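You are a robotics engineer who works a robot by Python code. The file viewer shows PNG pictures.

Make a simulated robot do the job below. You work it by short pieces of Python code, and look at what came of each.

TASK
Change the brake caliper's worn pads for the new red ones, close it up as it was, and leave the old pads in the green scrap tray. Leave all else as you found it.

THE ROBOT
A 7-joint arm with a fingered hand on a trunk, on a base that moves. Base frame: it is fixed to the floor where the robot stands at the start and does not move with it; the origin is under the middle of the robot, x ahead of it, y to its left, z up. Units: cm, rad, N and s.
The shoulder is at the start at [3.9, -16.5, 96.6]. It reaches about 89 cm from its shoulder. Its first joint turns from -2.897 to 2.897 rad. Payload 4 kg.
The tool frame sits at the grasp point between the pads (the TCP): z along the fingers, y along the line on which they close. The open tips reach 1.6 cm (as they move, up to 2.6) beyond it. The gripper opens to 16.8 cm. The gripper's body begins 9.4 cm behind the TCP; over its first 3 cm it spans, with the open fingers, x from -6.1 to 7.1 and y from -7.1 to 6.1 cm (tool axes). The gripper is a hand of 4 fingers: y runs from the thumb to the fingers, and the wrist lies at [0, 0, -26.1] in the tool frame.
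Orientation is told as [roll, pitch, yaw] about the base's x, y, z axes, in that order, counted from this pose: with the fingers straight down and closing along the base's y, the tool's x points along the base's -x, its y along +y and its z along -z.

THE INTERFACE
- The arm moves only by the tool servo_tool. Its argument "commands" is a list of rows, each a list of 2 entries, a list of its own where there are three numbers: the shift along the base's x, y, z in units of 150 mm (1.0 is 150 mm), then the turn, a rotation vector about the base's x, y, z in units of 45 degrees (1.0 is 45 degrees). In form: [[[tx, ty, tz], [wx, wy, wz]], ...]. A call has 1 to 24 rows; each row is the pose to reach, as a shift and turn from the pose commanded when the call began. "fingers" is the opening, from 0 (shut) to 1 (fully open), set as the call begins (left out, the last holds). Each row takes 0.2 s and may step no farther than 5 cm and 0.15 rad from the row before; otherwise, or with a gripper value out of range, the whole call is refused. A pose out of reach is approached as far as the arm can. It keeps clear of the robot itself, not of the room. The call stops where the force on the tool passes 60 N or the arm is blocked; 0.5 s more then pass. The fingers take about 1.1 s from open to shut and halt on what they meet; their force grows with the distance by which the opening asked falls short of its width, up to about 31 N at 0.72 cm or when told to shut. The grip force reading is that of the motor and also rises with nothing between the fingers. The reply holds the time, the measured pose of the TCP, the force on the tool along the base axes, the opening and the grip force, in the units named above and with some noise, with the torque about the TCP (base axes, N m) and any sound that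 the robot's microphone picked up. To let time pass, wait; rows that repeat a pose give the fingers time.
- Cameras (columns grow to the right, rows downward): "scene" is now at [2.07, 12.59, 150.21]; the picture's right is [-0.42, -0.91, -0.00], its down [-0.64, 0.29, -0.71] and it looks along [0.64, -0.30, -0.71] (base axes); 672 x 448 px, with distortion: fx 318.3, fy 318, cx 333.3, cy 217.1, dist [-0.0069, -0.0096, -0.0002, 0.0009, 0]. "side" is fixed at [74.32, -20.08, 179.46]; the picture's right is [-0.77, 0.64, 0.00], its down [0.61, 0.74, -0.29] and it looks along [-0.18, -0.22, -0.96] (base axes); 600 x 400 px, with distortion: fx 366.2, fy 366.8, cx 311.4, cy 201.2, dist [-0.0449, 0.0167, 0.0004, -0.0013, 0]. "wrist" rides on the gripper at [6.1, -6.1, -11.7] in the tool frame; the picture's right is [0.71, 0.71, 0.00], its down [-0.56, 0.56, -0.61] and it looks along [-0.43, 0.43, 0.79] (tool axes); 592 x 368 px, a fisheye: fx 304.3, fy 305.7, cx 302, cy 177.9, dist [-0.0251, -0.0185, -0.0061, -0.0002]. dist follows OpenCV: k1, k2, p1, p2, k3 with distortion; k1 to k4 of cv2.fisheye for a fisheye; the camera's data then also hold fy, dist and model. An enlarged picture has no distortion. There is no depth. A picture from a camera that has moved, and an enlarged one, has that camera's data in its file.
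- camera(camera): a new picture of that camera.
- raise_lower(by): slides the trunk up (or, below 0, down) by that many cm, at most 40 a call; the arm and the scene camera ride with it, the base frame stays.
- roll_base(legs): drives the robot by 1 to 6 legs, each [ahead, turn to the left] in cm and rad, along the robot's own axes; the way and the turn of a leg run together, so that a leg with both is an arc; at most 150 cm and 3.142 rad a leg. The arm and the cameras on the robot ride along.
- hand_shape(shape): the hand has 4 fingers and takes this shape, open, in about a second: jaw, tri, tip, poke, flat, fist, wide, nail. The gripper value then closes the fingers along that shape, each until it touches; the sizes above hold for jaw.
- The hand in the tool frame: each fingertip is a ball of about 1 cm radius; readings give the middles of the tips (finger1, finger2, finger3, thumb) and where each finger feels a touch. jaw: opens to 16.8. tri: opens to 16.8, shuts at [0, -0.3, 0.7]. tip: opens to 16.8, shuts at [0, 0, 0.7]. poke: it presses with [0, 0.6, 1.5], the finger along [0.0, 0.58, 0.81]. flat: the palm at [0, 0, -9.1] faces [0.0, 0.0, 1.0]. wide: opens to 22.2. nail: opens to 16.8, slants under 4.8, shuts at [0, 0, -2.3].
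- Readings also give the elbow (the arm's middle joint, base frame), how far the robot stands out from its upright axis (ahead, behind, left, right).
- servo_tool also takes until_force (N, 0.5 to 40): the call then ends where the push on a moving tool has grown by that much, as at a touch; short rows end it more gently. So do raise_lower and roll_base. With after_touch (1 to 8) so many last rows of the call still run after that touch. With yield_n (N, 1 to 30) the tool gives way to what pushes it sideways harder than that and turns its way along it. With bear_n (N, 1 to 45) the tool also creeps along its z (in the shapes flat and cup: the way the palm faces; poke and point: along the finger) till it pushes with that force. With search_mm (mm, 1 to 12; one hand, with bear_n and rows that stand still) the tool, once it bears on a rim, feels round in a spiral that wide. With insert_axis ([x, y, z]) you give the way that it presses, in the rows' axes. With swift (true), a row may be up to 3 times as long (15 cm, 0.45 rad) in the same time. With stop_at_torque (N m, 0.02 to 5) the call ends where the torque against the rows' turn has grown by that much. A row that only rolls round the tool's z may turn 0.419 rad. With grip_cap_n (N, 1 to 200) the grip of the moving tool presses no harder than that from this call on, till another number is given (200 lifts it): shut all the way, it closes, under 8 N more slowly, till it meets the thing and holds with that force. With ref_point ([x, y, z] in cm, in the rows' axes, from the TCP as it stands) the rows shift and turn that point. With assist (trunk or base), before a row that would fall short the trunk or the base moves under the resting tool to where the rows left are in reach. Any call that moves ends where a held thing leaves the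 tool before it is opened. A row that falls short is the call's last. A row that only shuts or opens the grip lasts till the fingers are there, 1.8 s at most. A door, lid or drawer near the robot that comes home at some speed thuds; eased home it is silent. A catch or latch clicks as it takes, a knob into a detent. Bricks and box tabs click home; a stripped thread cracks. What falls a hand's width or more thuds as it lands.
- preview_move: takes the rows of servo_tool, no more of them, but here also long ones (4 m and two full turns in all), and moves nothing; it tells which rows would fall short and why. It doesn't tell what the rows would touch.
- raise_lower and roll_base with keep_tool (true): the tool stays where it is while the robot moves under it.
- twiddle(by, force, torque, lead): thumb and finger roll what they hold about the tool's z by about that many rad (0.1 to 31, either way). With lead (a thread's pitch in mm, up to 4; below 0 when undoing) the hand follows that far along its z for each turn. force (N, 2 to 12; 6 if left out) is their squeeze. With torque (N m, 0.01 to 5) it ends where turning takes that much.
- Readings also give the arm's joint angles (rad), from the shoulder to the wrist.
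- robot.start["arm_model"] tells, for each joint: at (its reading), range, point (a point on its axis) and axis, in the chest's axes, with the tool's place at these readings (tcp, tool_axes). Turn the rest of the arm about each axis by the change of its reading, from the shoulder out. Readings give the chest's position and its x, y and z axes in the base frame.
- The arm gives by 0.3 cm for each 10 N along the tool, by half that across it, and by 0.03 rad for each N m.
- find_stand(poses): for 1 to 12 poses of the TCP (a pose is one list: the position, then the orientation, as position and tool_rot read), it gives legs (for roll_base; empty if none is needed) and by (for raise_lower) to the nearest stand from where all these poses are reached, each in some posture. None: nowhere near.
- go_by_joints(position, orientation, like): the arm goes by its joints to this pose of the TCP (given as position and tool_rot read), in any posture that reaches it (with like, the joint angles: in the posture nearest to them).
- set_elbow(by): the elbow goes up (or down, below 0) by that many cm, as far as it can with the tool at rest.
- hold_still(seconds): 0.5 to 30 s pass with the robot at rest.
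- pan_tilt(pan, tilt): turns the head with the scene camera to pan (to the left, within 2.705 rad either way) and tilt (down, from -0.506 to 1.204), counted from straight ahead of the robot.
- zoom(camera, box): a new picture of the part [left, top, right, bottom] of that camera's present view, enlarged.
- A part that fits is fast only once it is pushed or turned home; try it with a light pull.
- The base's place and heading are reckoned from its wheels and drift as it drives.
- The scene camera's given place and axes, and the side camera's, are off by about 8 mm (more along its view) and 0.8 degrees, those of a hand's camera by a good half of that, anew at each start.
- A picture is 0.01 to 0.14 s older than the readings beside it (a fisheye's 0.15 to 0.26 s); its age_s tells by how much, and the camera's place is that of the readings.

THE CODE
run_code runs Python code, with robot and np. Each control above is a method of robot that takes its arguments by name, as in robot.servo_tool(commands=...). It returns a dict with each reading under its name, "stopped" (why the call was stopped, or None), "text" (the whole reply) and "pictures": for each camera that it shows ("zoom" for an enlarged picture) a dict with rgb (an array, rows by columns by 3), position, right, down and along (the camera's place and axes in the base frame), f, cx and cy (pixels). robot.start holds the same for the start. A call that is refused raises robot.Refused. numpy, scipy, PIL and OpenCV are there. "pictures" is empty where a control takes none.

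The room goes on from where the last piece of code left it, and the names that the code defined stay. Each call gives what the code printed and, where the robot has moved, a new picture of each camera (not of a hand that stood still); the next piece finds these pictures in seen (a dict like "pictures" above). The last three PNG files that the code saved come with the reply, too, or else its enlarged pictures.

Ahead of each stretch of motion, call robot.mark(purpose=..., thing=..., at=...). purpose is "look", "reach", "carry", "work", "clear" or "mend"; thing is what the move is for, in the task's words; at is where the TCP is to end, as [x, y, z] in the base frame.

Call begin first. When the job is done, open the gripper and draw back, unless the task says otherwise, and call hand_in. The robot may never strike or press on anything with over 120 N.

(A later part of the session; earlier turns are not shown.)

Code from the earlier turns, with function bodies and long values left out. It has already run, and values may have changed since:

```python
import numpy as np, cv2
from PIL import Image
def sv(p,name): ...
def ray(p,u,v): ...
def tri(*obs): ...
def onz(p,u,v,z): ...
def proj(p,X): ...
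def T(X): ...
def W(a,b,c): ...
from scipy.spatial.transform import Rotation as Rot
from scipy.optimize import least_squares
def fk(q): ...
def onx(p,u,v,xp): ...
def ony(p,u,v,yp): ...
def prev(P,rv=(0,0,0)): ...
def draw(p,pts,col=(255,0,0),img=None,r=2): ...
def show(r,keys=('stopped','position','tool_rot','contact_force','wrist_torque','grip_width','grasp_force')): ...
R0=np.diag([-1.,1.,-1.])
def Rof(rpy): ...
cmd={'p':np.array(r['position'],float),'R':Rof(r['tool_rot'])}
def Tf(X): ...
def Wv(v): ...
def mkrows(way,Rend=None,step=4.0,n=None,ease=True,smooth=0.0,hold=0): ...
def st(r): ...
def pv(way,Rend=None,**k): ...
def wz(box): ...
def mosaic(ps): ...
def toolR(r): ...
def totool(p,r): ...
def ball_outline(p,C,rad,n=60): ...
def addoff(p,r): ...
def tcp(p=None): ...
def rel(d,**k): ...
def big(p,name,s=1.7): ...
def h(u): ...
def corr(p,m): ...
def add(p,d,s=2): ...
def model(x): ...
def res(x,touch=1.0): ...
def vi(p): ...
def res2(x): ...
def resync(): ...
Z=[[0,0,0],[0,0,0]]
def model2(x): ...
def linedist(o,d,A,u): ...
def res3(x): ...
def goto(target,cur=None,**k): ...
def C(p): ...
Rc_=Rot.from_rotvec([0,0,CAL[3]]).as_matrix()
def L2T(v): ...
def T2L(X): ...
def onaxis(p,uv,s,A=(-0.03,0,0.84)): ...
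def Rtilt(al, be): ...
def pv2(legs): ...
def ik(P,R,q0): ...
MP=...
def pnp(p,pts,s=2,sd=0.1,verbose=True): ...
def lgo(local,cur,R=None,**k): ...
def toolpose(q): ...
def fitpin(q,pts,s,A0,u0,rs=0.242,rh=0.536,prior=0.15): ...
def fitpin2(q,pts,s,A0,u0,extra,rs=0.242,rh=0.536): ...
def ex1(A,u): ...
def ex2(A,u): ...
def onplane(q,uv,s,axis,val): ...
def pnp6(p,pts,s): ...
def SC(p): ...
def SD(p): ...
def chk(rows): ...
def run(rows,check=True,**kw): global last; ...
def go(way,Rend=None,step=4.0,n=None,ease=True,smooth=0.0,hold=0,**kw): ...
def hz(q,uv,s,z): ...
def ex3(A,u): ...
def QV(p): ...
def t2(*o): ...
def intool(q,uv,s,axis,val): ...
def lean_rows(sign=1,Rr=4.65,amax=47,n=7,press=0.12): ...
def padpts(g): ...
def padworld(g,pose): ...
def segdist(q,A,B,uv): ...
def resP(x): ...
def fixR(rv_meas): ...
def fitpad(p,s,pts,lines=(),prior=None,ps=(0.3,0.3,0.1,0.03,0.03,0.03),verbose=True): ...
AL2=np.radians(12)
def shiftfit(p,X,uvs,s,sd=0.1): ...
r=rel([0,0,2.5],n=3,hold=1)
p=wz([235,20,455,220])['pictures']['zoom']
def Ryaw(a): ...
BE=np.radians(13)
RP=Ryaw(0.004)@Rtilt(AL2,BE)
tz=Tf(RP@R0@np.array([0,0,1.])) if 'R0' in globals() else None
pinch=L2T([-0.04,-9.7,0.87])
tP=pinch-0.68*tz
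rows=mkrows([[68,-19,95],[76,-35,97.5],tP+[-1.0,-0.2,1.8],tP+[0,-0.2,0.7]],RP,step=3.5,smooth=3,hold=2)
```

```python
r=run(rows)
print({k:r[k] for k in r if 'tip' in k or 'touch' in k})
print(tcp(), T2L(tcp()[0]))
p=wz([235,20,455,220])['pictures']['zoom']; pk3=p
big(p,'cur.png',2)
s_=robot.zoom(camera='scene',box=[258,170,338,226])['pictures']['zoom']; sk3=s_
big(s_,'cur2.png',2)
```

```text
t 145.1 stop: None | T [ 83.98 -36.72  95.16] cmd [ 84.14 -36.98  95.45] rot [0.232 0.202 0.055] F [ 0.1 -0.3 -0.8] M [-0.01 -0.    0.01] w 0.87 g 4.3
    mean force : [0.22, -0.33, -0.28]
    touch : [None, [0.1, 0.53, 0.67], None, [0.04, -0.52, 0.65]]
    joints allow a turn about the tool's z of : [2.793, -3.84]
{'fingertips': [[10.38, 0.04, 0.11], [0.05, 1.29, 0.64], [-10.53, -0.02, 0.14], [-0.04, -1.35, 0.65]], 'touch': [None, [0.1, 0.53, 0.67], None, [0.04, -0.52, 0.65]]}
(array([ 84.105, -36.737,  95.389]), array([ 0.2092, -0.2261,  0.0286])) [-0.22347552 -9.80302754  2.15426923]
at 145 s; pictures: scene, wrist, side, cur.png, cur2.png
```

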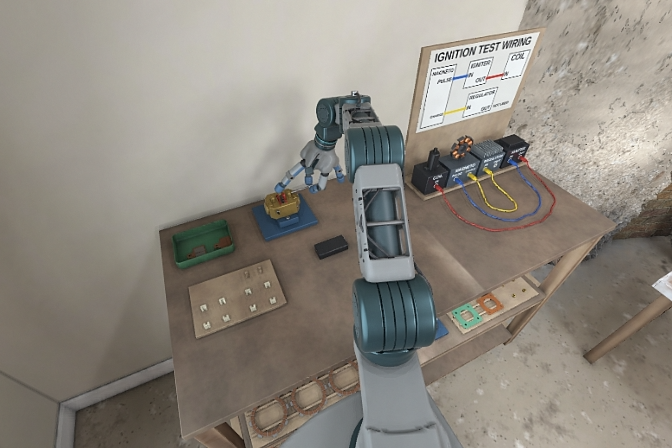

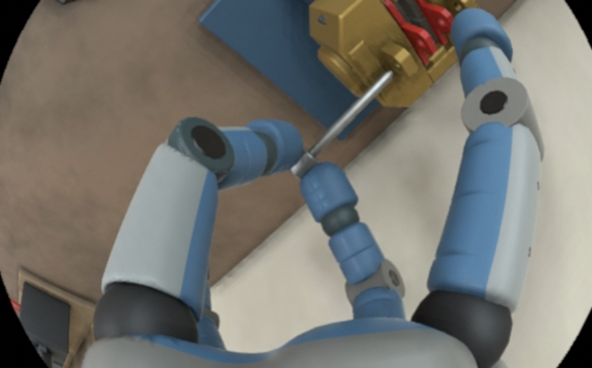

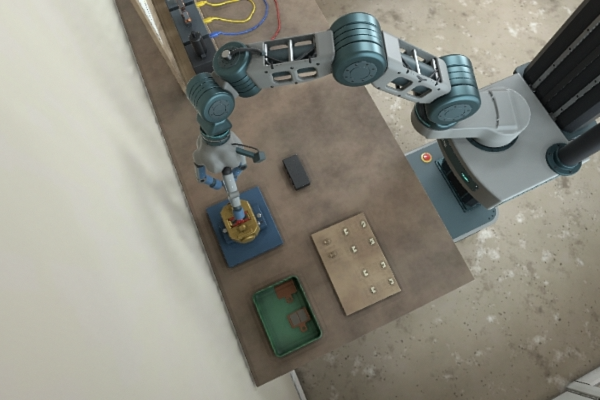

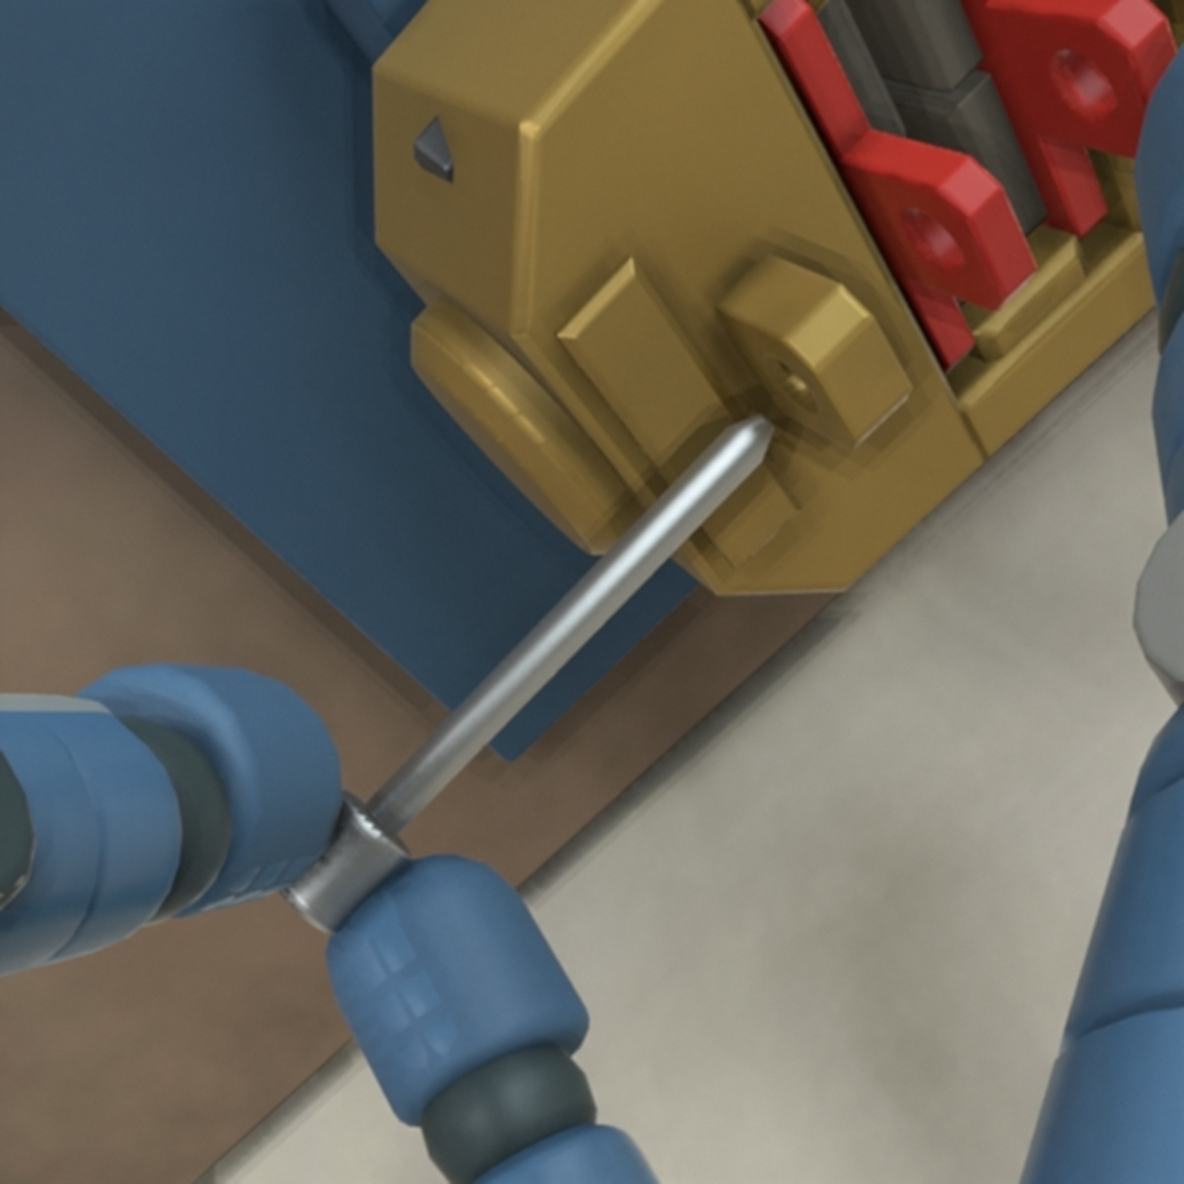

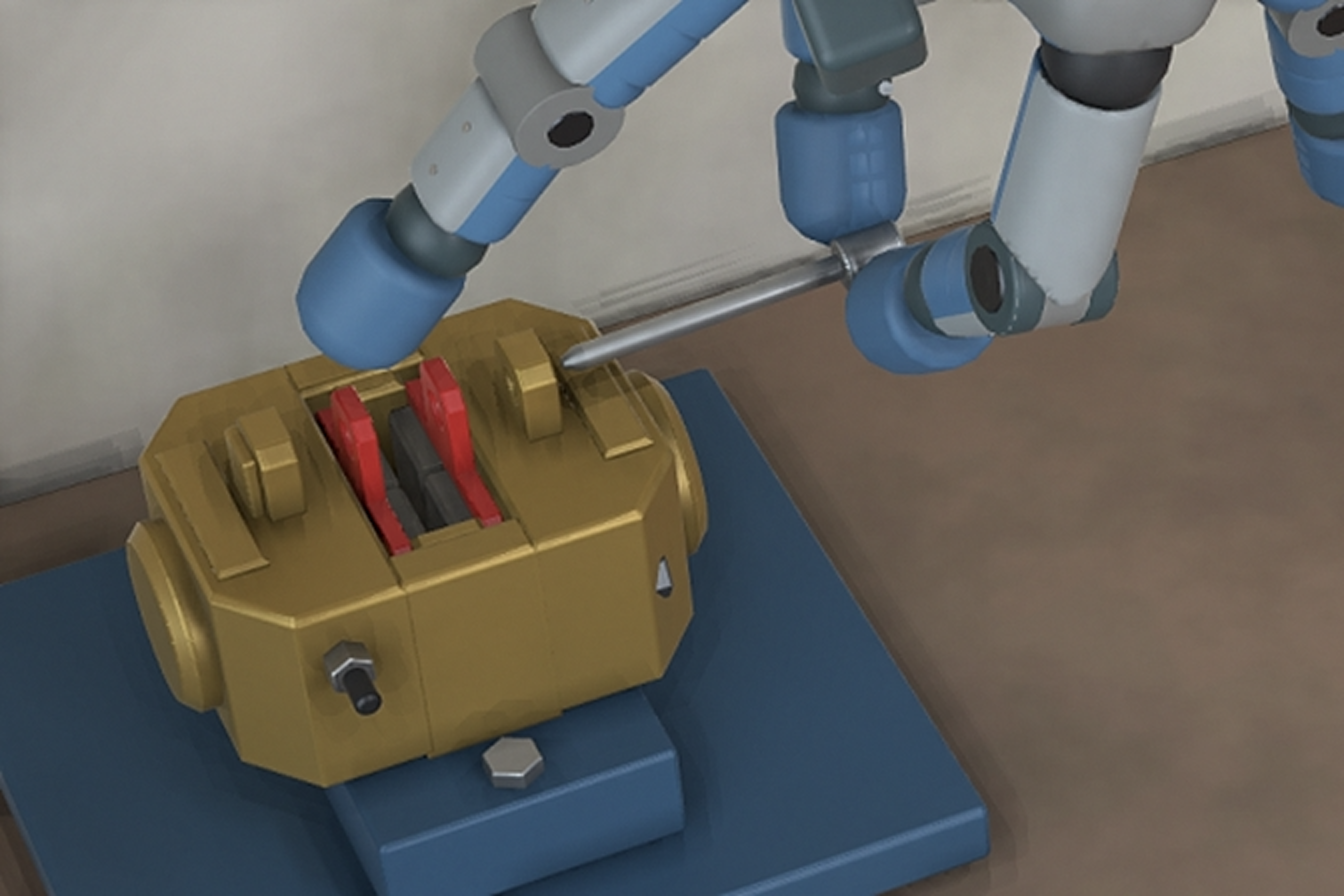

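```python
print({k:np.round(v,2).tolist() for k,v in MP.items()})
def overlay(q,s,name,keys=None,extra={}):
    im=cv2.resize(q['rgb'],None,fx=s,fy=s,interpolation=cv2.INTER_CUBIC).copy()
    pts={k:MP[k] for k in (keys or MP)}; pts.update(extra)
    for k,v in pts.items():
        uv=(proj(q,np.array([Wv(L2T(v))]))[0]+.5)*s-.5
        if 0<=uv[0]<im.shape[1] and 0<=uv[1]<im.shape[0]:
            cv2.circle(im,(int(round(uv[0])),int(round(uv[1]))),3,(0,255,0),-1); cv2.putText(im,k,(int(uv[0])+4,int(uv[1])-4),0,0.5,(255,255,255),1)
            print(k,uv.round(0),end='; ')
    print()
    Image.fromarray(im).save(name)
overlay(C(pk3),2,'cur.png',extra=dict(h=[-0.04,-2.87,0.87]))
overlay(SC(sk3),2,'cur2.png',extra=dict(h=[-0.04,-2.87,0.87]))
```

```text
{'tnL': [-3.53, 3.35, 0.0], 'tnR': [-3.53, -3.35, 0.0], 'tfR': [3.54, -3.36, 0.0], 'tfL': [3.54, 3.36, 0.0], 'tcL': [-2.17, 4.51, 0.0], 'tcR': [-2.17, -4.51, 0.0], 'tcfR': [2.18, -4.52, 0.0], 'tcfL': [2.18, 4.52, 0.0], 'snL': [-3.53, 1.27, 0.0], 'snR': [-3.53, -1.27, 0.0], 'sfR': [3.54, -1.27, 0.0], 'sfL': [3.54, 1.27, 0.0], 'gLa': [-1.95, 4.22, 0.24], 'gLb': [-1.95, 3.32, 0.24], 'gRa': [-1.95, -3.32, 0.24], 'gRb': [-1.95, -4.22, 0.24], 'lRa': [-0.55, -2.87, 1.6], 'lRb': [-0.55, -2.2, 1.6], 'lRc': [0.55, -2.87, 1.6], 'lRd': [0.55, -2.2, 1.6], 'lLa': [-0.55, 2.2, 1.6], 'lLb': [-0.55, 2.87, 1.6], 'lLc': [0.55, 2.2, 1.6], 'lLd': [0.55, 2.87, 1.6], 'pnR': [-2.64, -1.27, 0.0], 'pnL': [-2.64, 1.27, 0.0], 'pfL': [2.64, 1.27, 0.0], 'pfR': [2.64, -1.27, 0.0], 'bolt': [-4.58, 0.0, -3.98]}
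tnR [528. 129.]; tfR [845. 588.]; tcR [518. 336.]; tcfR [722. 593.]; sfR [984. 460.]; sfL [1165.  292.]; gRa [631. 262.]; gRb [562. 335.]; lRa [809. 368.]; lRb [865. 313.]; lRc [856. 445.]; lRd [910. 393.]; pnR [750.  19.]; pfL [1144.  233.]; pfR [957. 410.]; h [790. 381.]; 
tnL [296. 623.]; tnR [639. 519.]; tfR [514. 300.]; tfL [183. 395.]; tcL [213. 596.]; tcR [671. 458.]; tcfR [593. 324.]; tcfL [145. 454.]; snL [404. 590.]; snR [534. 551.]; sfR [412. 329.]; sfL [287. 365.]; gLa [222. 574.]; gLb [270. 560.]; gRa [607. 459.]; gRb [652. 446.]; lRa [553. 367.]; lRb [519. 377.]; lRc [533. 333.]; lRd [500. 343.]; lLa [295. 443.]; lLb [260. 453.]; lLc [277. 407.]; lLd [242. 418.]; pnR [518. 522.]; pnL [389. 561.]; pfL [301. 392.]; pfR [427. 356.]; bolt [510. 758.]; h [547. 381.];
at 145 s; pictures: cur.png, cur2.png
```

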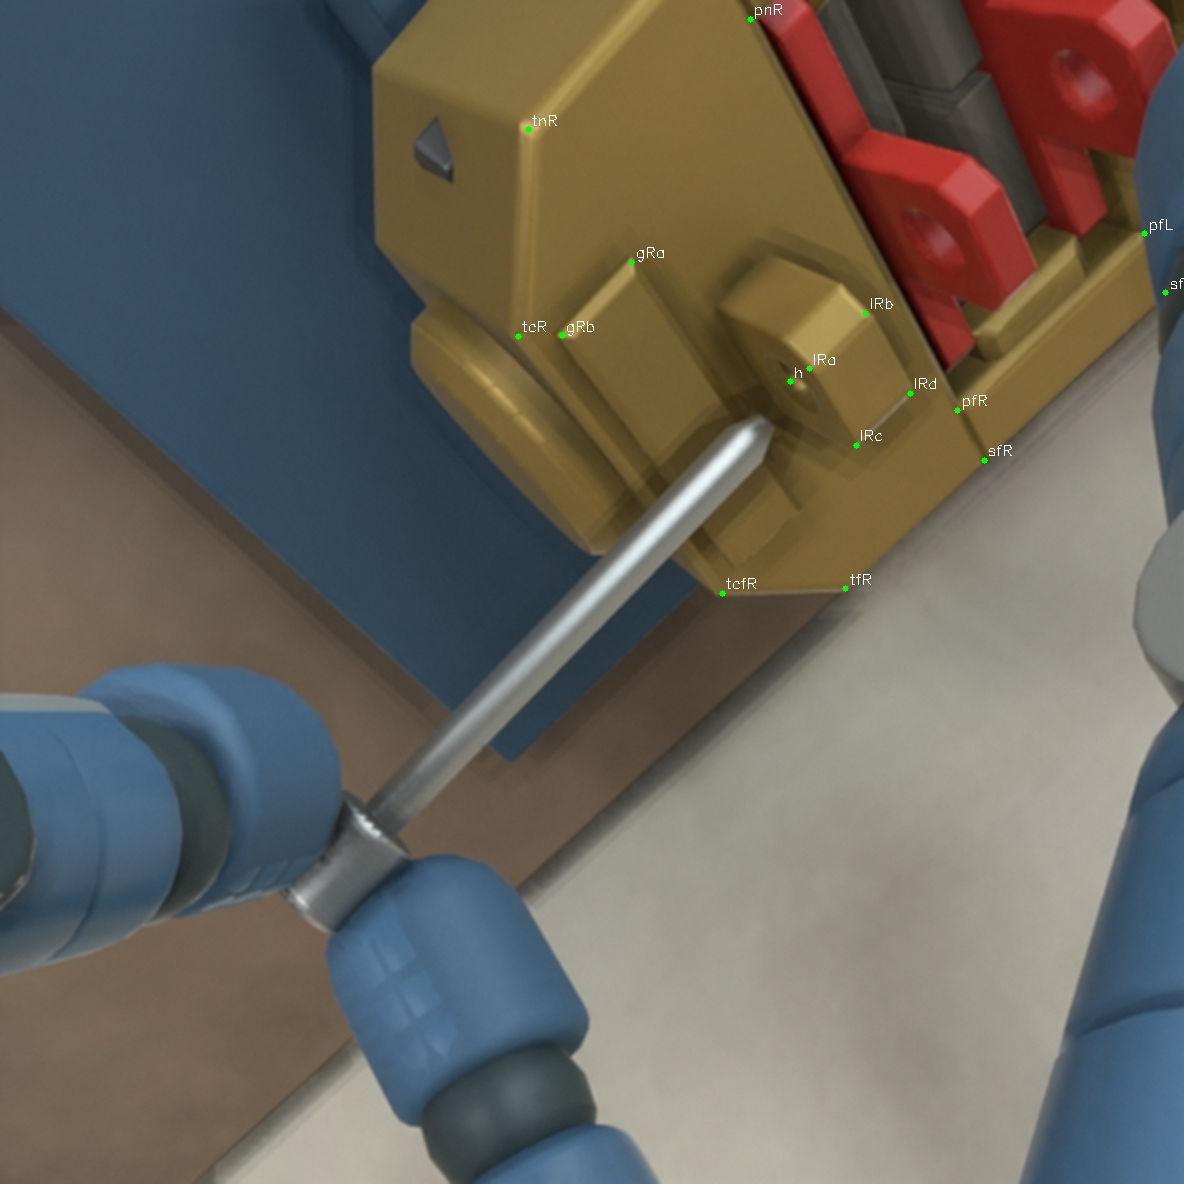

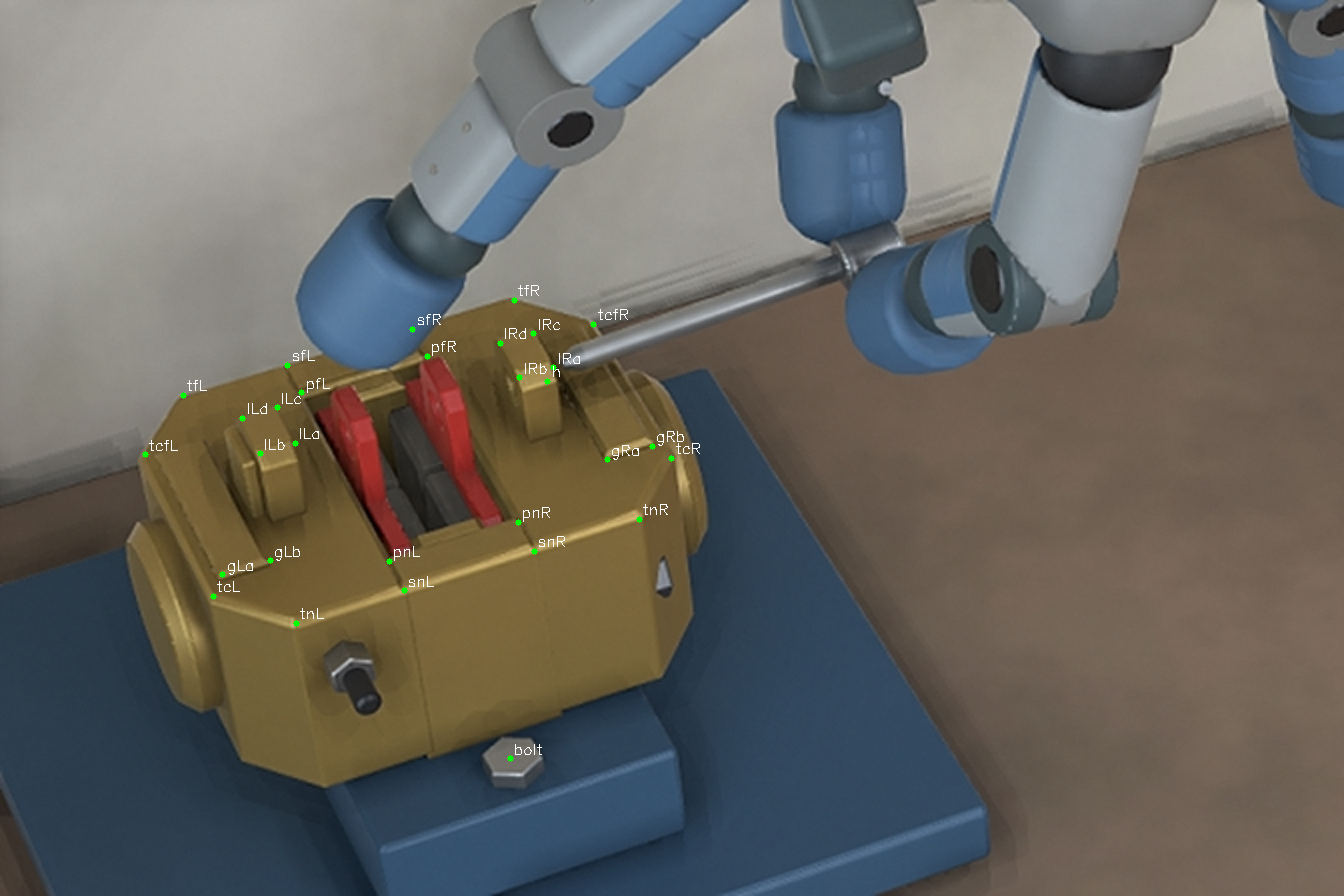

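```python
qw=pnp(pk3,dict(tnR=(529,128),tfR=(847,589),tcR=(517,334),tcfR=(721,594),sfR=(985,459),gRa=(631,261),gRb=(561,335),lRc=(856,445),lRd=(910,392)))
P,R=toolpose(qw)
# edges along the shank from the image
def edges(p,a,b,ts,half=22):
    im=p['rgb'].astype(float); a=np.array(a,float);b=np.array(b,float);dv=(b-a)/np.linalg.norm(b-a);nv=np.array([-dv[1],dv[0]])
    from scipy.ndimage import map_coordinates
    out=[]
    for t in ts:
        c=a+(b-a)*t; s=np.arange(-half,half,0.25)
        prof=np.mean([np.stack([map_coordinates(im[...,k],[c[1]+nv[1]*s+dv[1]*j,c[0]+nv[0]*s+dv[0]*j],order=1) for k in range(3)],1) for j in range(-3,4)],0)
        g=np.linalg.norm(np.gradient(prof,axis=0),axis=1)
        out.append((c,nv,s,prof,g))
    return out
z1=wz([345,50,415,110])['pictures']['zoom']; big(z1,'cur.png',1.5)
z2=wz([285,130,335,185])['pictures']['zoom']; big(z2,'cur2.png',1.5)
z3=robot.zoom(camera='side',box=[205,165,265,235])['pictures']['zoom']; big(z3,'cur3.png',2)
```

```text
shift [ 0.021  0.003 -0.027] TCP [ 84.126 -36.734  95.362] local [-0.202 -9.8    2.127] res [-0.9 -0.  -0.7 -0.3  0.3  0.6  0.4 -0.6 -0.2  0.3  0.1  0.   0.3 -0.2  0.2 -0.3  0.3  0.3]
at 145 s; pictures: cur.png, cur2.png, cur3.png
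```

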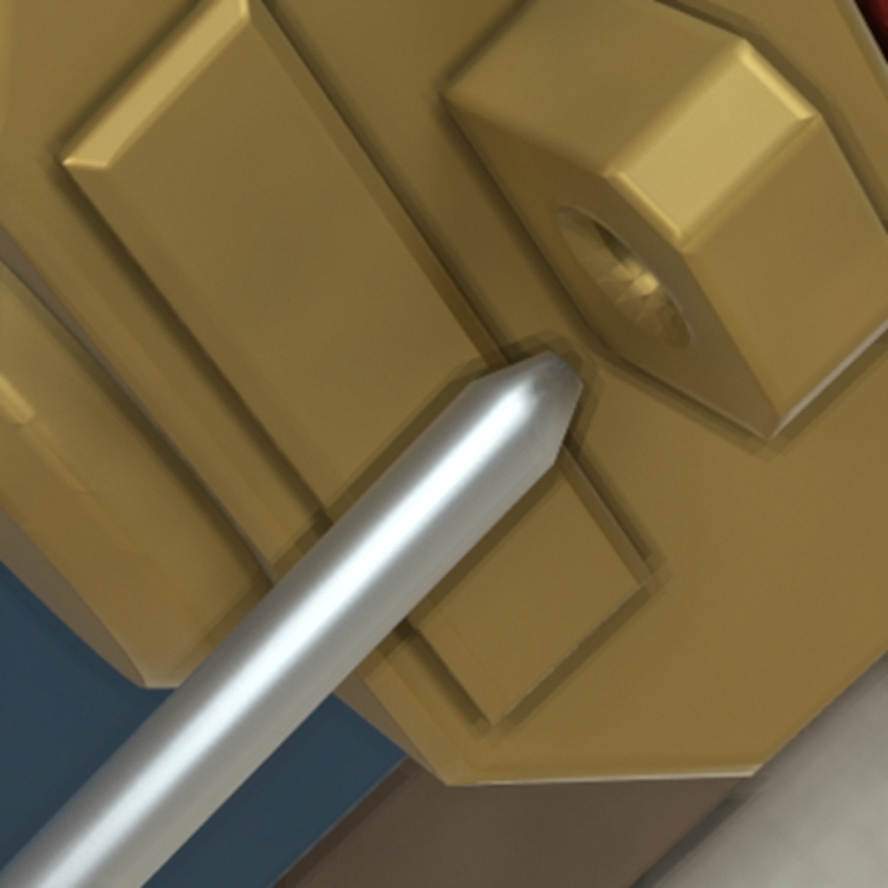

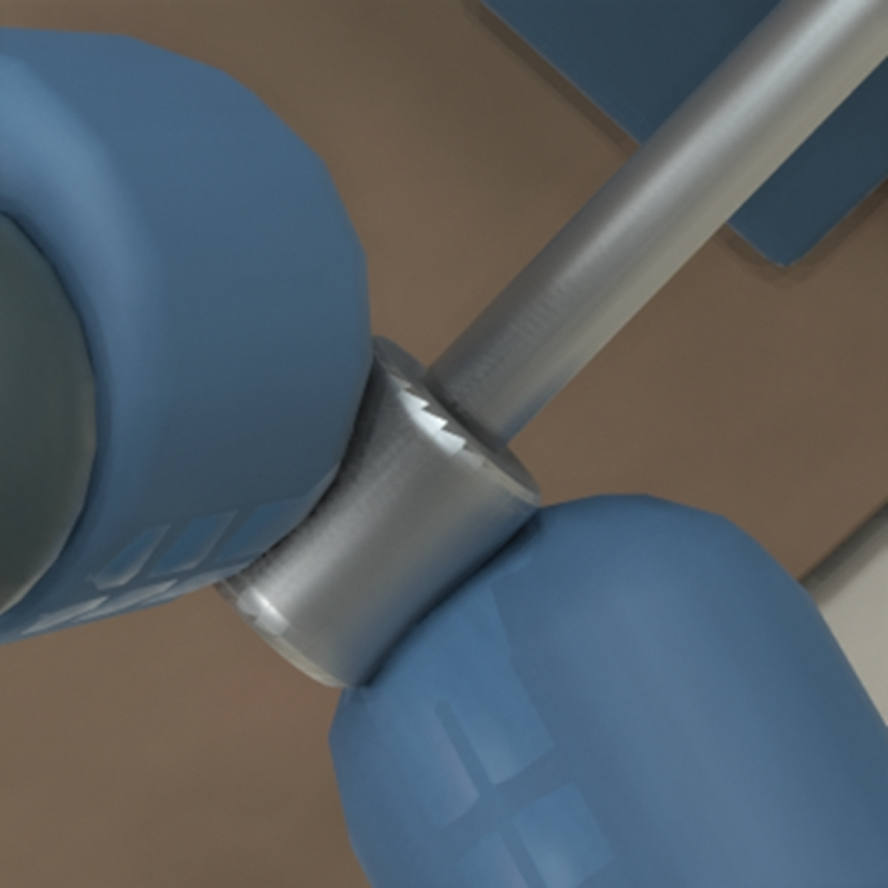

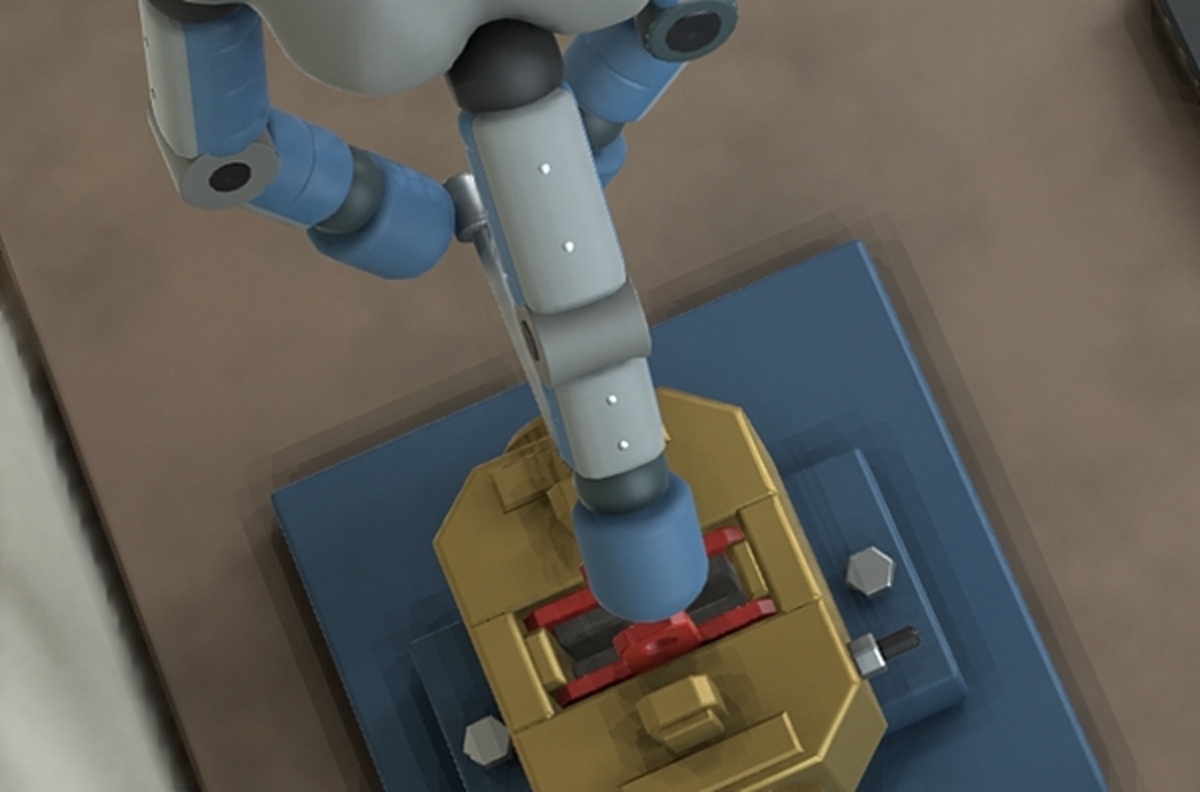

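```python
sh=qw['position']-C(pk3)['position']
def Cs(p): q=dict(C(p)); q['position']=q['position']+sh; return q
q1,q2=Cs(z1),Cs(z2)
dd=pnp6(z3,dict(sfR=(473,628),sfL=(513,735),pfR=(512,612),pfL=(554,716),snR=(775,494),snL=(819,600),tfR=(436,542),tcfR=(474,468),tcR=(662,389),tnR=(741,408)),2)
q3=dict(z3);q3['position']=z3['position']+Wv(dd)
ds=pnp6(sk3,dict(tnL=(296,623),tnR=(639,515),tcL=(213,597),tcR=(670,456),snL=(403,587),snR=(534,548),gLa=(220,577),gLb=(269,562),gRa=(607,457),gRb=(653,443),sfL=(288,368),tfR=(513,299),tfL=(181,397)),2)
q4=dict(sk3);q4['position']=sk3['position']+Wv(ds)
obs=[(q1,1.5,[((472,381),'s'),((555,462),'s'),((273,584),'s'),((333,692),'s'),((5,872),'s'),((143,885),'s'),((567,368),'tip')]),
     (q2,1.5,[((430,370),'s'),((510,440),'s'),((640,147),'s'),((730,220),'s'),((778,2),'s'),((885,58),'s'),((466,412),'in'),((540,505),'h'),((372,342),'h'),((217,584),'h'),((350,688),'h')]),
     (q3,2,[((478,252),'s'),((528,380),'s'),((548,428),'s'),((446,184),'h')]),
     (q4,2,[((563,364),'tip'),((700,299),'s'),((700,324),'s'),((830,256),'s'),((838,278),'s'),((860,230),'h')])]
def fitN(obs,A0,u0,extra):
    rays=[(ray(q,(uv[0]+.5)/s-.5,(uv[1]+.5)/s-.5),k,w) for (q,s,pts),w in zip(obs,[1,1,2.5,2.5]) for uv,k in pts]
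    def f(x):
        A=Wv(L2T(x[:3]));u=Wv(Rc_@np.array([x[3],1,x[4]]));u/=np.linalg.norm(u);o_=[]
        for (o,d),k,w in rays:
            if k in('s','h'): o_.append((linedist(o,d,A,u)-(x[6] if k=='s' else x[7]))/0.015/w)
            else:
                Pp=A+u*dict(tip=x[5],end=-1.22,**{'in':0})[k]
                o_+=list(np.cross(Pp-o,d)/0.03/w)
        return np.r_[o_,(x[5]-5.68)/0.05,(x[6]-.243)/0.005,(x[7]-.535)/0.01,extra(A,u)]
    so=least_squares(f,np.r_[A0,u0,5.68,.243,.535],loss='soft_l1');print('res',so.fun.round(1),'L,r',so.x[5:].round(3))
    x=so.x;u=np.array([x[3],1,x[4]]);u/=np.linalg.norm(u)
    cov=np.linalg.inv(so.jac.T@so.jac);print('sd',np.sqrt(np.diag(cov))[:5].round(3))
    print('A',x[:3].round(3),'u',x[3:5].round(3),'tip',(x[:3]+u*x[5]).round(3),'pinch',(x[:3]-u*.61).round(3))
    print('in tool head',(R.T@(Wv(L2T(x[:3]-u*.61))-P)).round(2),'tip',(R.T@(Wv(L2T(x[:3]+u*x[5]))-P)).round(2))
    return x[:3],u
A1,u1=fitN(obs,[-0.04,-9.05,1.45],[0,0],lambda A,u:[])
A2,u2=fitN(obs[:2],[-0.04,-9.05,1.45],[0,0],lambda A,u:[(R.T@(A-.61*u-P))[1]/0.05,((R.T@(A-.61*u-P))[2]-0.67)/0.08])
print('hole',onplane(q1,(626,277),1.5,1,-2.87))
print('padR hole',onplane(qw,(932,238),2,1,-1.15),'padL',onplane(qw,(1084,84),2,1,0.7))
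```

```text
[-0.08 -0.66  0.02] [-1.4 -0.5 -0.5 -1.2 -1.3 -0.9 -1.3 -0.2  1.   0.8  0.8 -0.3  0.1 -0.5  1.3  0.4  1.   0.4  0.4  1.9 -0.1 -0.7  0. ]
[ 0.57 -0.56  1.08] [-0.4 -0.2 -0.2  1.7 -0.5 -0.9  0.6  0.6  0.2  1.4 -0.3  1.2  0.9 -1.5  0.  -1.1 -0.1  0.9 -0.6  1.1 -0.6 -1.9  0.2 -0.   0.6 -1.4  0.6 -0.6  1.1]
res [  0.2   0.2   1.1   0.4  -0.6  -0.3   0.3  -0.3   0.2   0.1  -1.5   0.9  -0.1   1.1  -0.5  -0.1   0.1  -0.1   0.2   0.1 -16.3  -2.3   3.3   1.6   0.4  -0.2  -0.9  -1.3
  -0.1   5.   -6.1   4.2  -5.4   4.5   0.4   0.7  -1.7] L,r [5.699 0.246 0.518]
sd [0.034 0.029 0.044 0.01  0.013]
A [-0.094 -8.929  1.4  ] u [ 0.042 -0.099] tip [ 0.146 -3.263  0.839] pinch [-0.12  -9.535  1.46 ]
in tool head [ 0.12 -0.07  0.71] tip [6.12 0.05 2.66]
res [ -0.1   0.2   0.8   0.5  -0.8  -0.   -0.2  -0.2  -0.1  -0.1  -1.    0.7   0.3   0.9  -0.2   0.2  -0.1   0.2   0.7  -0.  -16.4  -1.6  -0.3   0.3  -1.8  -0.8   1.3] L,r [5.665 0.245 0.517]
sd [0.069 0.036 0.086 0.03  0.038]
A [-0.069 -8.952  1.363] u [ 0.009 -0.057] tip [-0.017 -3.297  1.042] pinch [-0.075 -9.561  1.397]
in tool head [ 0.08 -0.04  0.77] tip [ 6.13 -0.06  2.43]
hole [-0.009 -2.87   0.885]
padR hole [-0.169 -1.15   1.007] padL [-0.073  0.7    0.843]
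at 145 s; pictures: none, as the robot has not moved
```

```python
s2=robot.zoom(camera='scene',box=[280,178,318,204])['pictures']['zoom']; big(s2,'cur.png',2)
s3=robot.zoom(camera='side',box=[220,178,244,206])['pictures']['zoom']; big(s3,'cur2.png',2.5)
print(s2['rgb'].shape,s3['rgb'].shape)
```

```text
(448, 672, 3) (396, 600, 3)
at 145 s; pictures: cur.png, cur2.png
```

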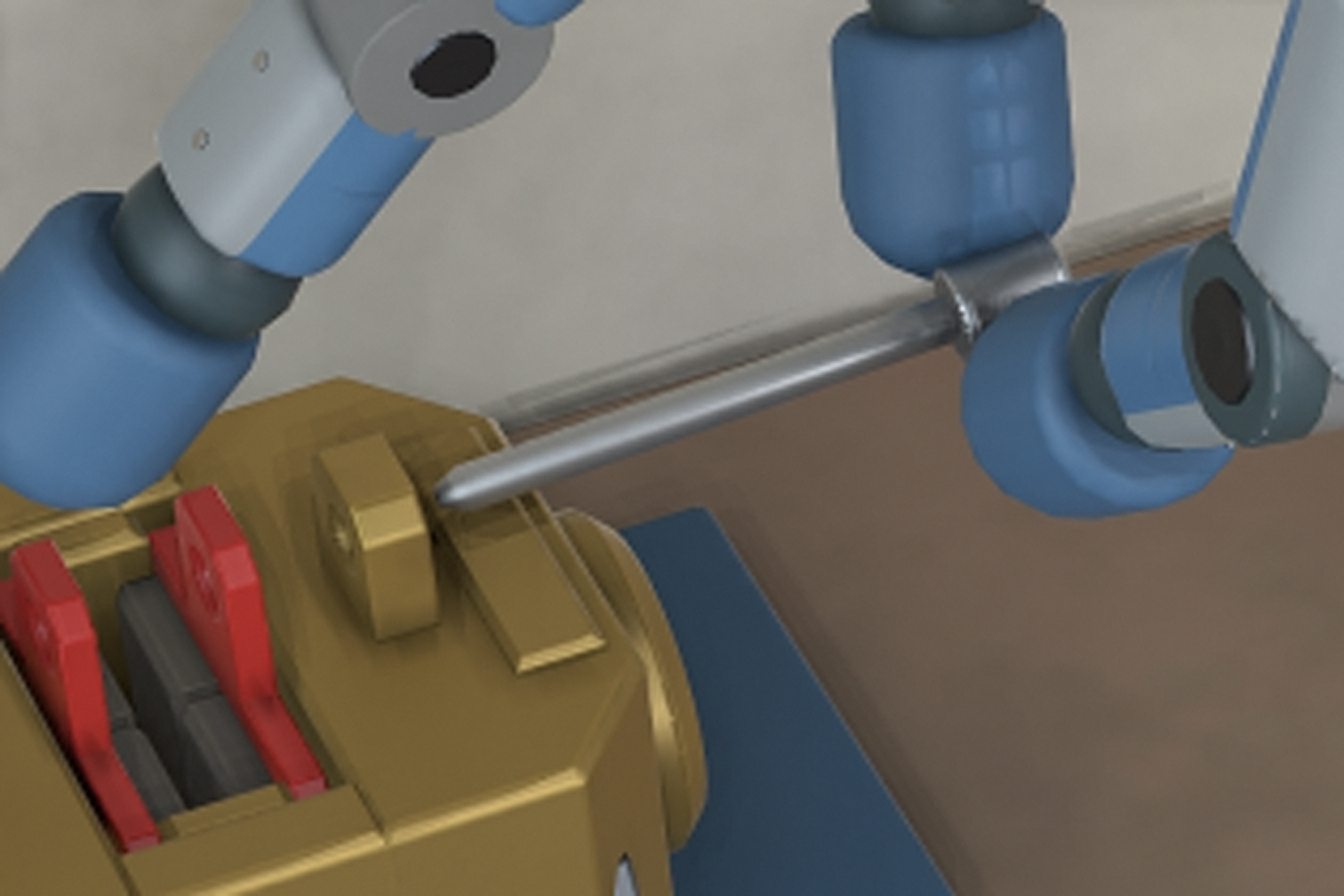

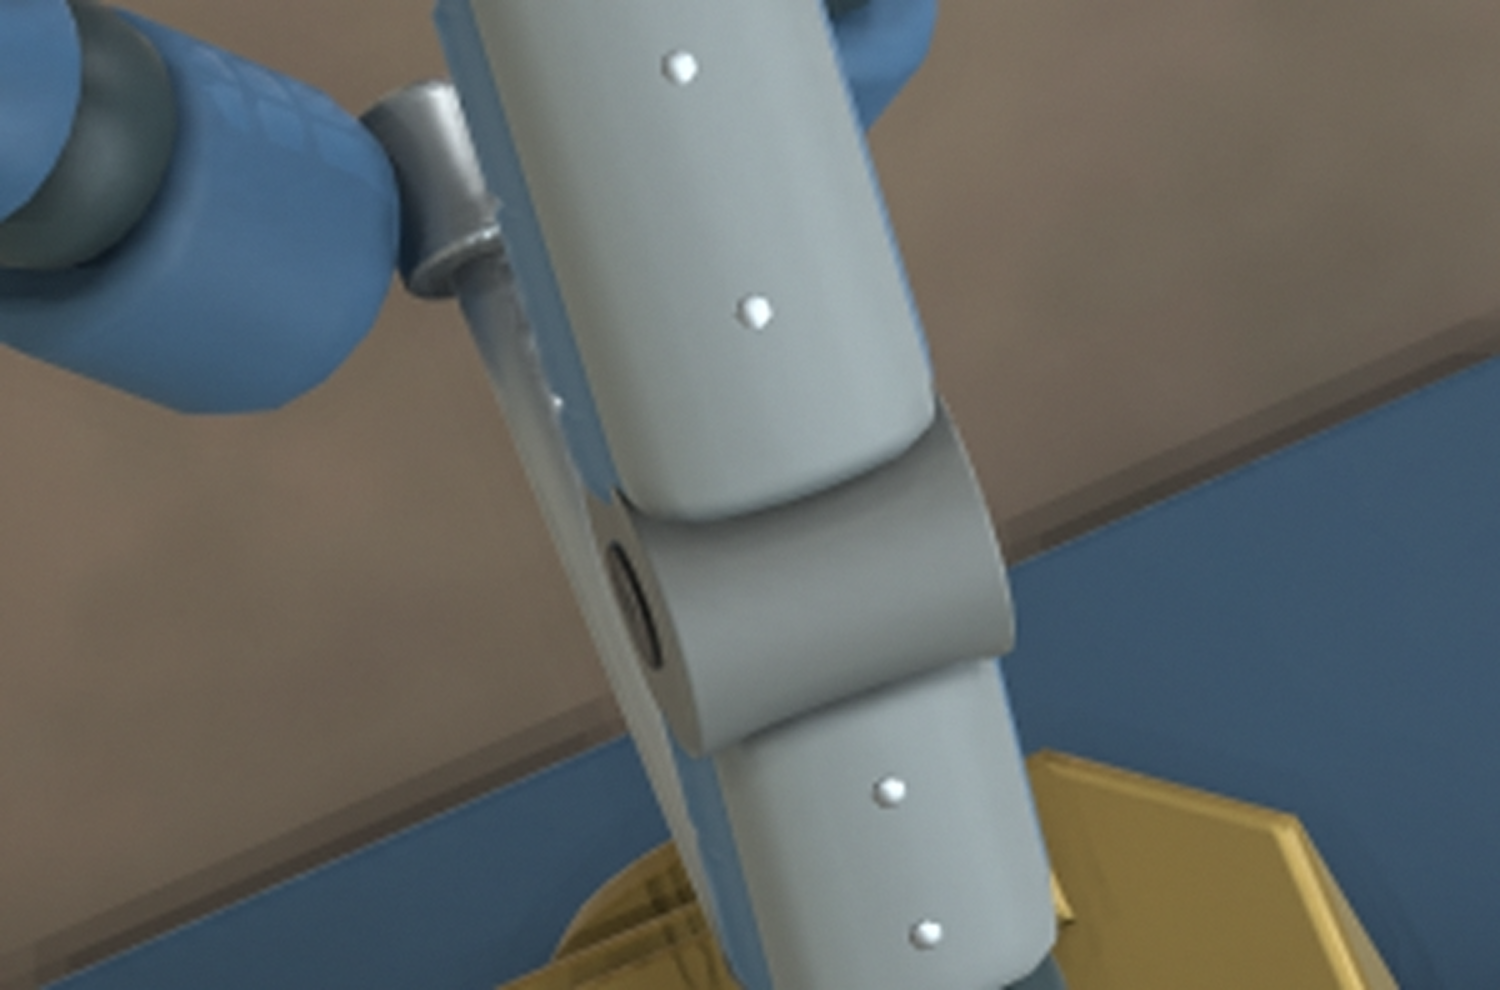

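```python
ds2=pnp6(SC(s2),dict(gRa=(521,671),gRb=(603,643),tnR=(581,770),snR=(383,838),pnR=(354,783),lRc=(382,433),lRd=(320,452),tfR=(341,378),tcfR=(494,420)),2)
q4=dict(SC(s2));q4['position']=q4['position']+Wv(ds2)
q3=dict(s3);q3['position']=s3['position']+Wv(dd)
print(((proj(q3,Wv(L2T(MP['tcR'])))+.5)*2.5-.5).round(),((proj(q3,Wv(L2T(MP['tnR'])))+.5)*2.5-.5).round())
obs=[(q1,1.5,[((472,381),'s'),((555,462),'s'),((273,584),'s'),((333,692),'s'),((5,872),'s'),((143,885),'s'),((567,368),'tip')]),
     (q2,1.5,[((430,370),'s'),((510,440),'s'),((640,147),'s'),((730,220),'s'),((778,2),'s'),((885,58),'s'),((466,412),'in'),((540,505),'h'),((372,342),'h'),((217,584),'h')]),
     (q3,2.5,[((457,298),'s'),((540,515),'s'),((630,733),'s'),((695,888),'s'),((361,120),'h')]),
     (q4,2,[((437,497),'tip'),((470,463),'s'),((700,380),'s'),((930,302),'s'),((487,506),'s'),((700,427),'s'),((945,343),'s')])]
A1,u1=fitN(obs,[-0.04,-9.05,1.45],[0,0],lambda A,u:[])
```

```text
[-0.16  0.03  0.05] [-1.1 -1.6 -0.7 -0.  -1.9  3.9  0.3 -0.7  0.1  0.1  0.4  1.   0.5  0.4  2.8 -2.3 -0.3 -0.9 -0.2  0.   0. ]
[[1053.  758.]] [[1296.  827.]]
res [  0.2  -0.    1.2   0.2  -0.5  -0.3   0.2  -0.2   0.1   0.3  -1.5   1.   -0.1   1.2  -0.5  -0.1   0.2  -0.2   0.    0.1 -16.4   1.8   2.    1.1   0.3  -1.   -0.3  -0.8
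   0.2   1.2   2.6   2.7  -1.7  -3.5  -3.8   0.4   0.8  -1.1] L,r [5.702 0.247 0.524]
sd [0.047 0.031 0.06  0.012 0.016]
A [-0.007 -8.953  1.294] u [ 0.022 -0.073] tip [ 0.117 -3.268  0.878] pinch [-0.02  -9.562  1.338]
in tool head [ 0.06 -0.    0.84] tip [6.12 0.03 2.62]
at 145 s; pictures: none, as the robot has not moved
```

```python
ds2=pnp6(SC(s2),dict(gRa=(521,671),gRb=(603,643),snR=(383,838),pnR=(354,783),lRc=(382,433),lRd=(320,452),tcfR=(494,420)),2)
q4=dict(SC(s2));q4['position']=q4['position']+Wv(ds2)
q3=dict(s3);q3['position']=s3['position']+Wv(dd)
print(np.allclose(s3['position'],z3['position']), s3['position']-z3['position'])
d3=pnp6(q3,dict(tcR=(1048,760),tnR=(1287,826)),2.5); q3['position']=q3['position']+Wv(d3)
obs[1]=(q2,1.5,obs[1][2][:-1]); obs[2]=(q3,2.5,obs[2][2]); obs[3]=(q4,2,obs[3][2])
A1,u1=fitN(obs,[-0.04,-9.05,1.45],[0,0],lambda A,u:[])
A1,u1=fitN(obs,[-0.04,-9.05,1.45],[0,0],lambda A,u:[(R.T@(A-.61*u-P))[1]/0.05,((R.T@(A-.61*u-P))[2]-0.67)/0.08])
print(onplane(q4,(340,535),2,1,-2.2),onplane(q4,(203,577),2,1,-0.72))
```

```text
[ 0.18 -0.06 -0.25] [-0.8 -1.2 -0.1  0.3  0.2  0.1  0.1  0.8  0.4  0.8  0.4  0.3 -0.1 -1.1  0.2 -0.1 -0.3]
True [0. 0. 0.]
[-0.07  0.23  0.6 ] [-0.5 -0.5  0.5  0.5 -0.1  0.2  0.6]
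res [ 0.4 -0.1  1.2  0.2 -0.5 -0.3  0.1 -0.1  0.1 -0.  -1.2  0.9  0.1  1.1 -0.4 -0.1  0.  -0.1 -0.  -0.6  1.8  2.   1.   0.1 -1.  -0.2 -0.8  0.3  1.   2.5  2.7 -1.5 -3.4
 -3.8  0.3  0.7 -0.7] L,r [5.696 0.246 0.528]
sd [0.048 0.03  0.06  0.012 0.016]
A [-0.029 -8.95   1.314] u [ 0.023 -0.073] tip [ 0.102 -3.27   0.901] pinch [-0.043 -9.558  1.359]
in tool head [ 0.07 -0.02  0.82] tip [6.12 0.02 2.59]
res [ 0.4 -0.1  1.2  0.2 -0.5 -0.3  0.1 -0.1  0.1  0.  -1.3  0.9  0.   1.1 -0.5 -0.1  0.1 -0.1 -0.2 -0.5  2.2  2.2  1.1  0.1 -0.6 -0.2 -0.8  0.2  1.   2.4  2.5 -1.5 -3.3
 -3.6  0.3  0.7 -0.7 -0.6  1.5] L,r [5.697 0.246 0.528]
sd [0.034 0.029 0.043 0.01  0.013]
A [-0.044 -8.947  1.335] u [ 0.026 -0.077] tip [ 0.105 -3.269  0.897] pinch [-0.059 -9.555  1.381]
in tool head [ 0.08 -0.03  0.79] tip [6.12 0.02 2.6 ]
[ 0.186 -2.2    0.783] [ 0.186 -0.72   0.759]
at 145 s; pictures: none, as the robot has not moved
```

```python
tipL=np.array([0.09,-3.27,0.91]); uL=np.array([0.018,1,-0.068]);uL/=np.linalg.norm(uL)
dR=Rot.align_vectors([Wv(Rc_@np.array([0,1.,0]))],[Wv(Rc_@uL)])[0].as_matrix()
tipB=Wv(L2T(tipL)); tgt=Wv(L2T([-0.02,-3.05,0.88]))
Pn=tgt+dR@(P-tipB)
dT=Tf(Pn-P); print(dT, Tf(Rot.from_matrix(dR).as_rotvec()))
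RP2=dR@cmd['R']
robot.mark(purpose='carry',thing='pin',at=list(Wv(Tf(cmd['p'])+dT+[0,4.0,0])))
r=rel(dT,Rend=RP2,n=3,hold=2)
print({k:r[k] for k in r if 'tip' in k or 'touch' in k})
print(tcp(), T2L(tcp()[0]))
p=wz([235,20,455,220])['pictures']['zoom']; pk4=p
overlay(C(p),2,'cur.png',extra=dict(h=[-0.02,-2.87,0.88],a=[-0.02,-4,0.88],b=[-0.02,-6,0.88],c=[-0.02,-8,0.88],p1=[-0.02,-1.15,0.88],p2=[-0.02,0.7,0.88]))
s_=robot.zoom(camera='scene',box=[280,178,318,204])['pictures']['zoom']; sk4=s_
big(s_,'cur2.png',2)
```

```text
[ 0.00738451  0.14834493 -0.47592184] [0.06788752 0.00029916 0.0179704 ]
t 146.5 stop: None | T [ 84.17 -36.69  94.96] cmd [ 84.15 -36.83  94.98] rot [0.235 0.274 0.075] F [0.  0.7 0.3] M [ 0.01 -0.02  0.02] w 0.88 g 3.8
    mean force : [-0.08, 0.25, -0.01]
    touch : [None, [-0.04, 0.57, 0.57], None, [0.04, -0.48, 0.7]]
    joints allow a turn about the tool's z of : [2.618, -3.665]
{'fingertips': [[10.59, 0.04, 0.09], [0.05, 1.29, 0.64], [-10.71, 0.01, -0.04], [-0.04, -1.35, 0.65]], 'touch': [None, [-0.04, 0.57, 0.57], None, [0.04, -0.48, 0.7]]}
(array([ 84.144, -36.664,  94.959]), array([ 0.2822, -0.2231,  0.0413])) [-0.18415422 -9.7302001   1.72426923]
tnR [521. 150.]; tfR [829. 610.]; tcR [512. 356.]; tcfR [711. 615.]; sfR [959. 481.]; sfL [1126.  317.]; gRa [623. 281.]; gRb [556. 354.]; lRa [802. 382.]; lRb [856. 326.]; lRc [848. 458.]; lRd [899. 407.]; pnR [733.  45.]; pfL [1105.  259.]; pfR [933. 431.]; h [781. 400.]; a [699. 485.]; b [561. 628.]; c [430. 763.]; p1 [910. 266.]; p2 [1056.  115.];
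at 146 s; pictures: scene, wrist, side, cur.png, cur2.png
```

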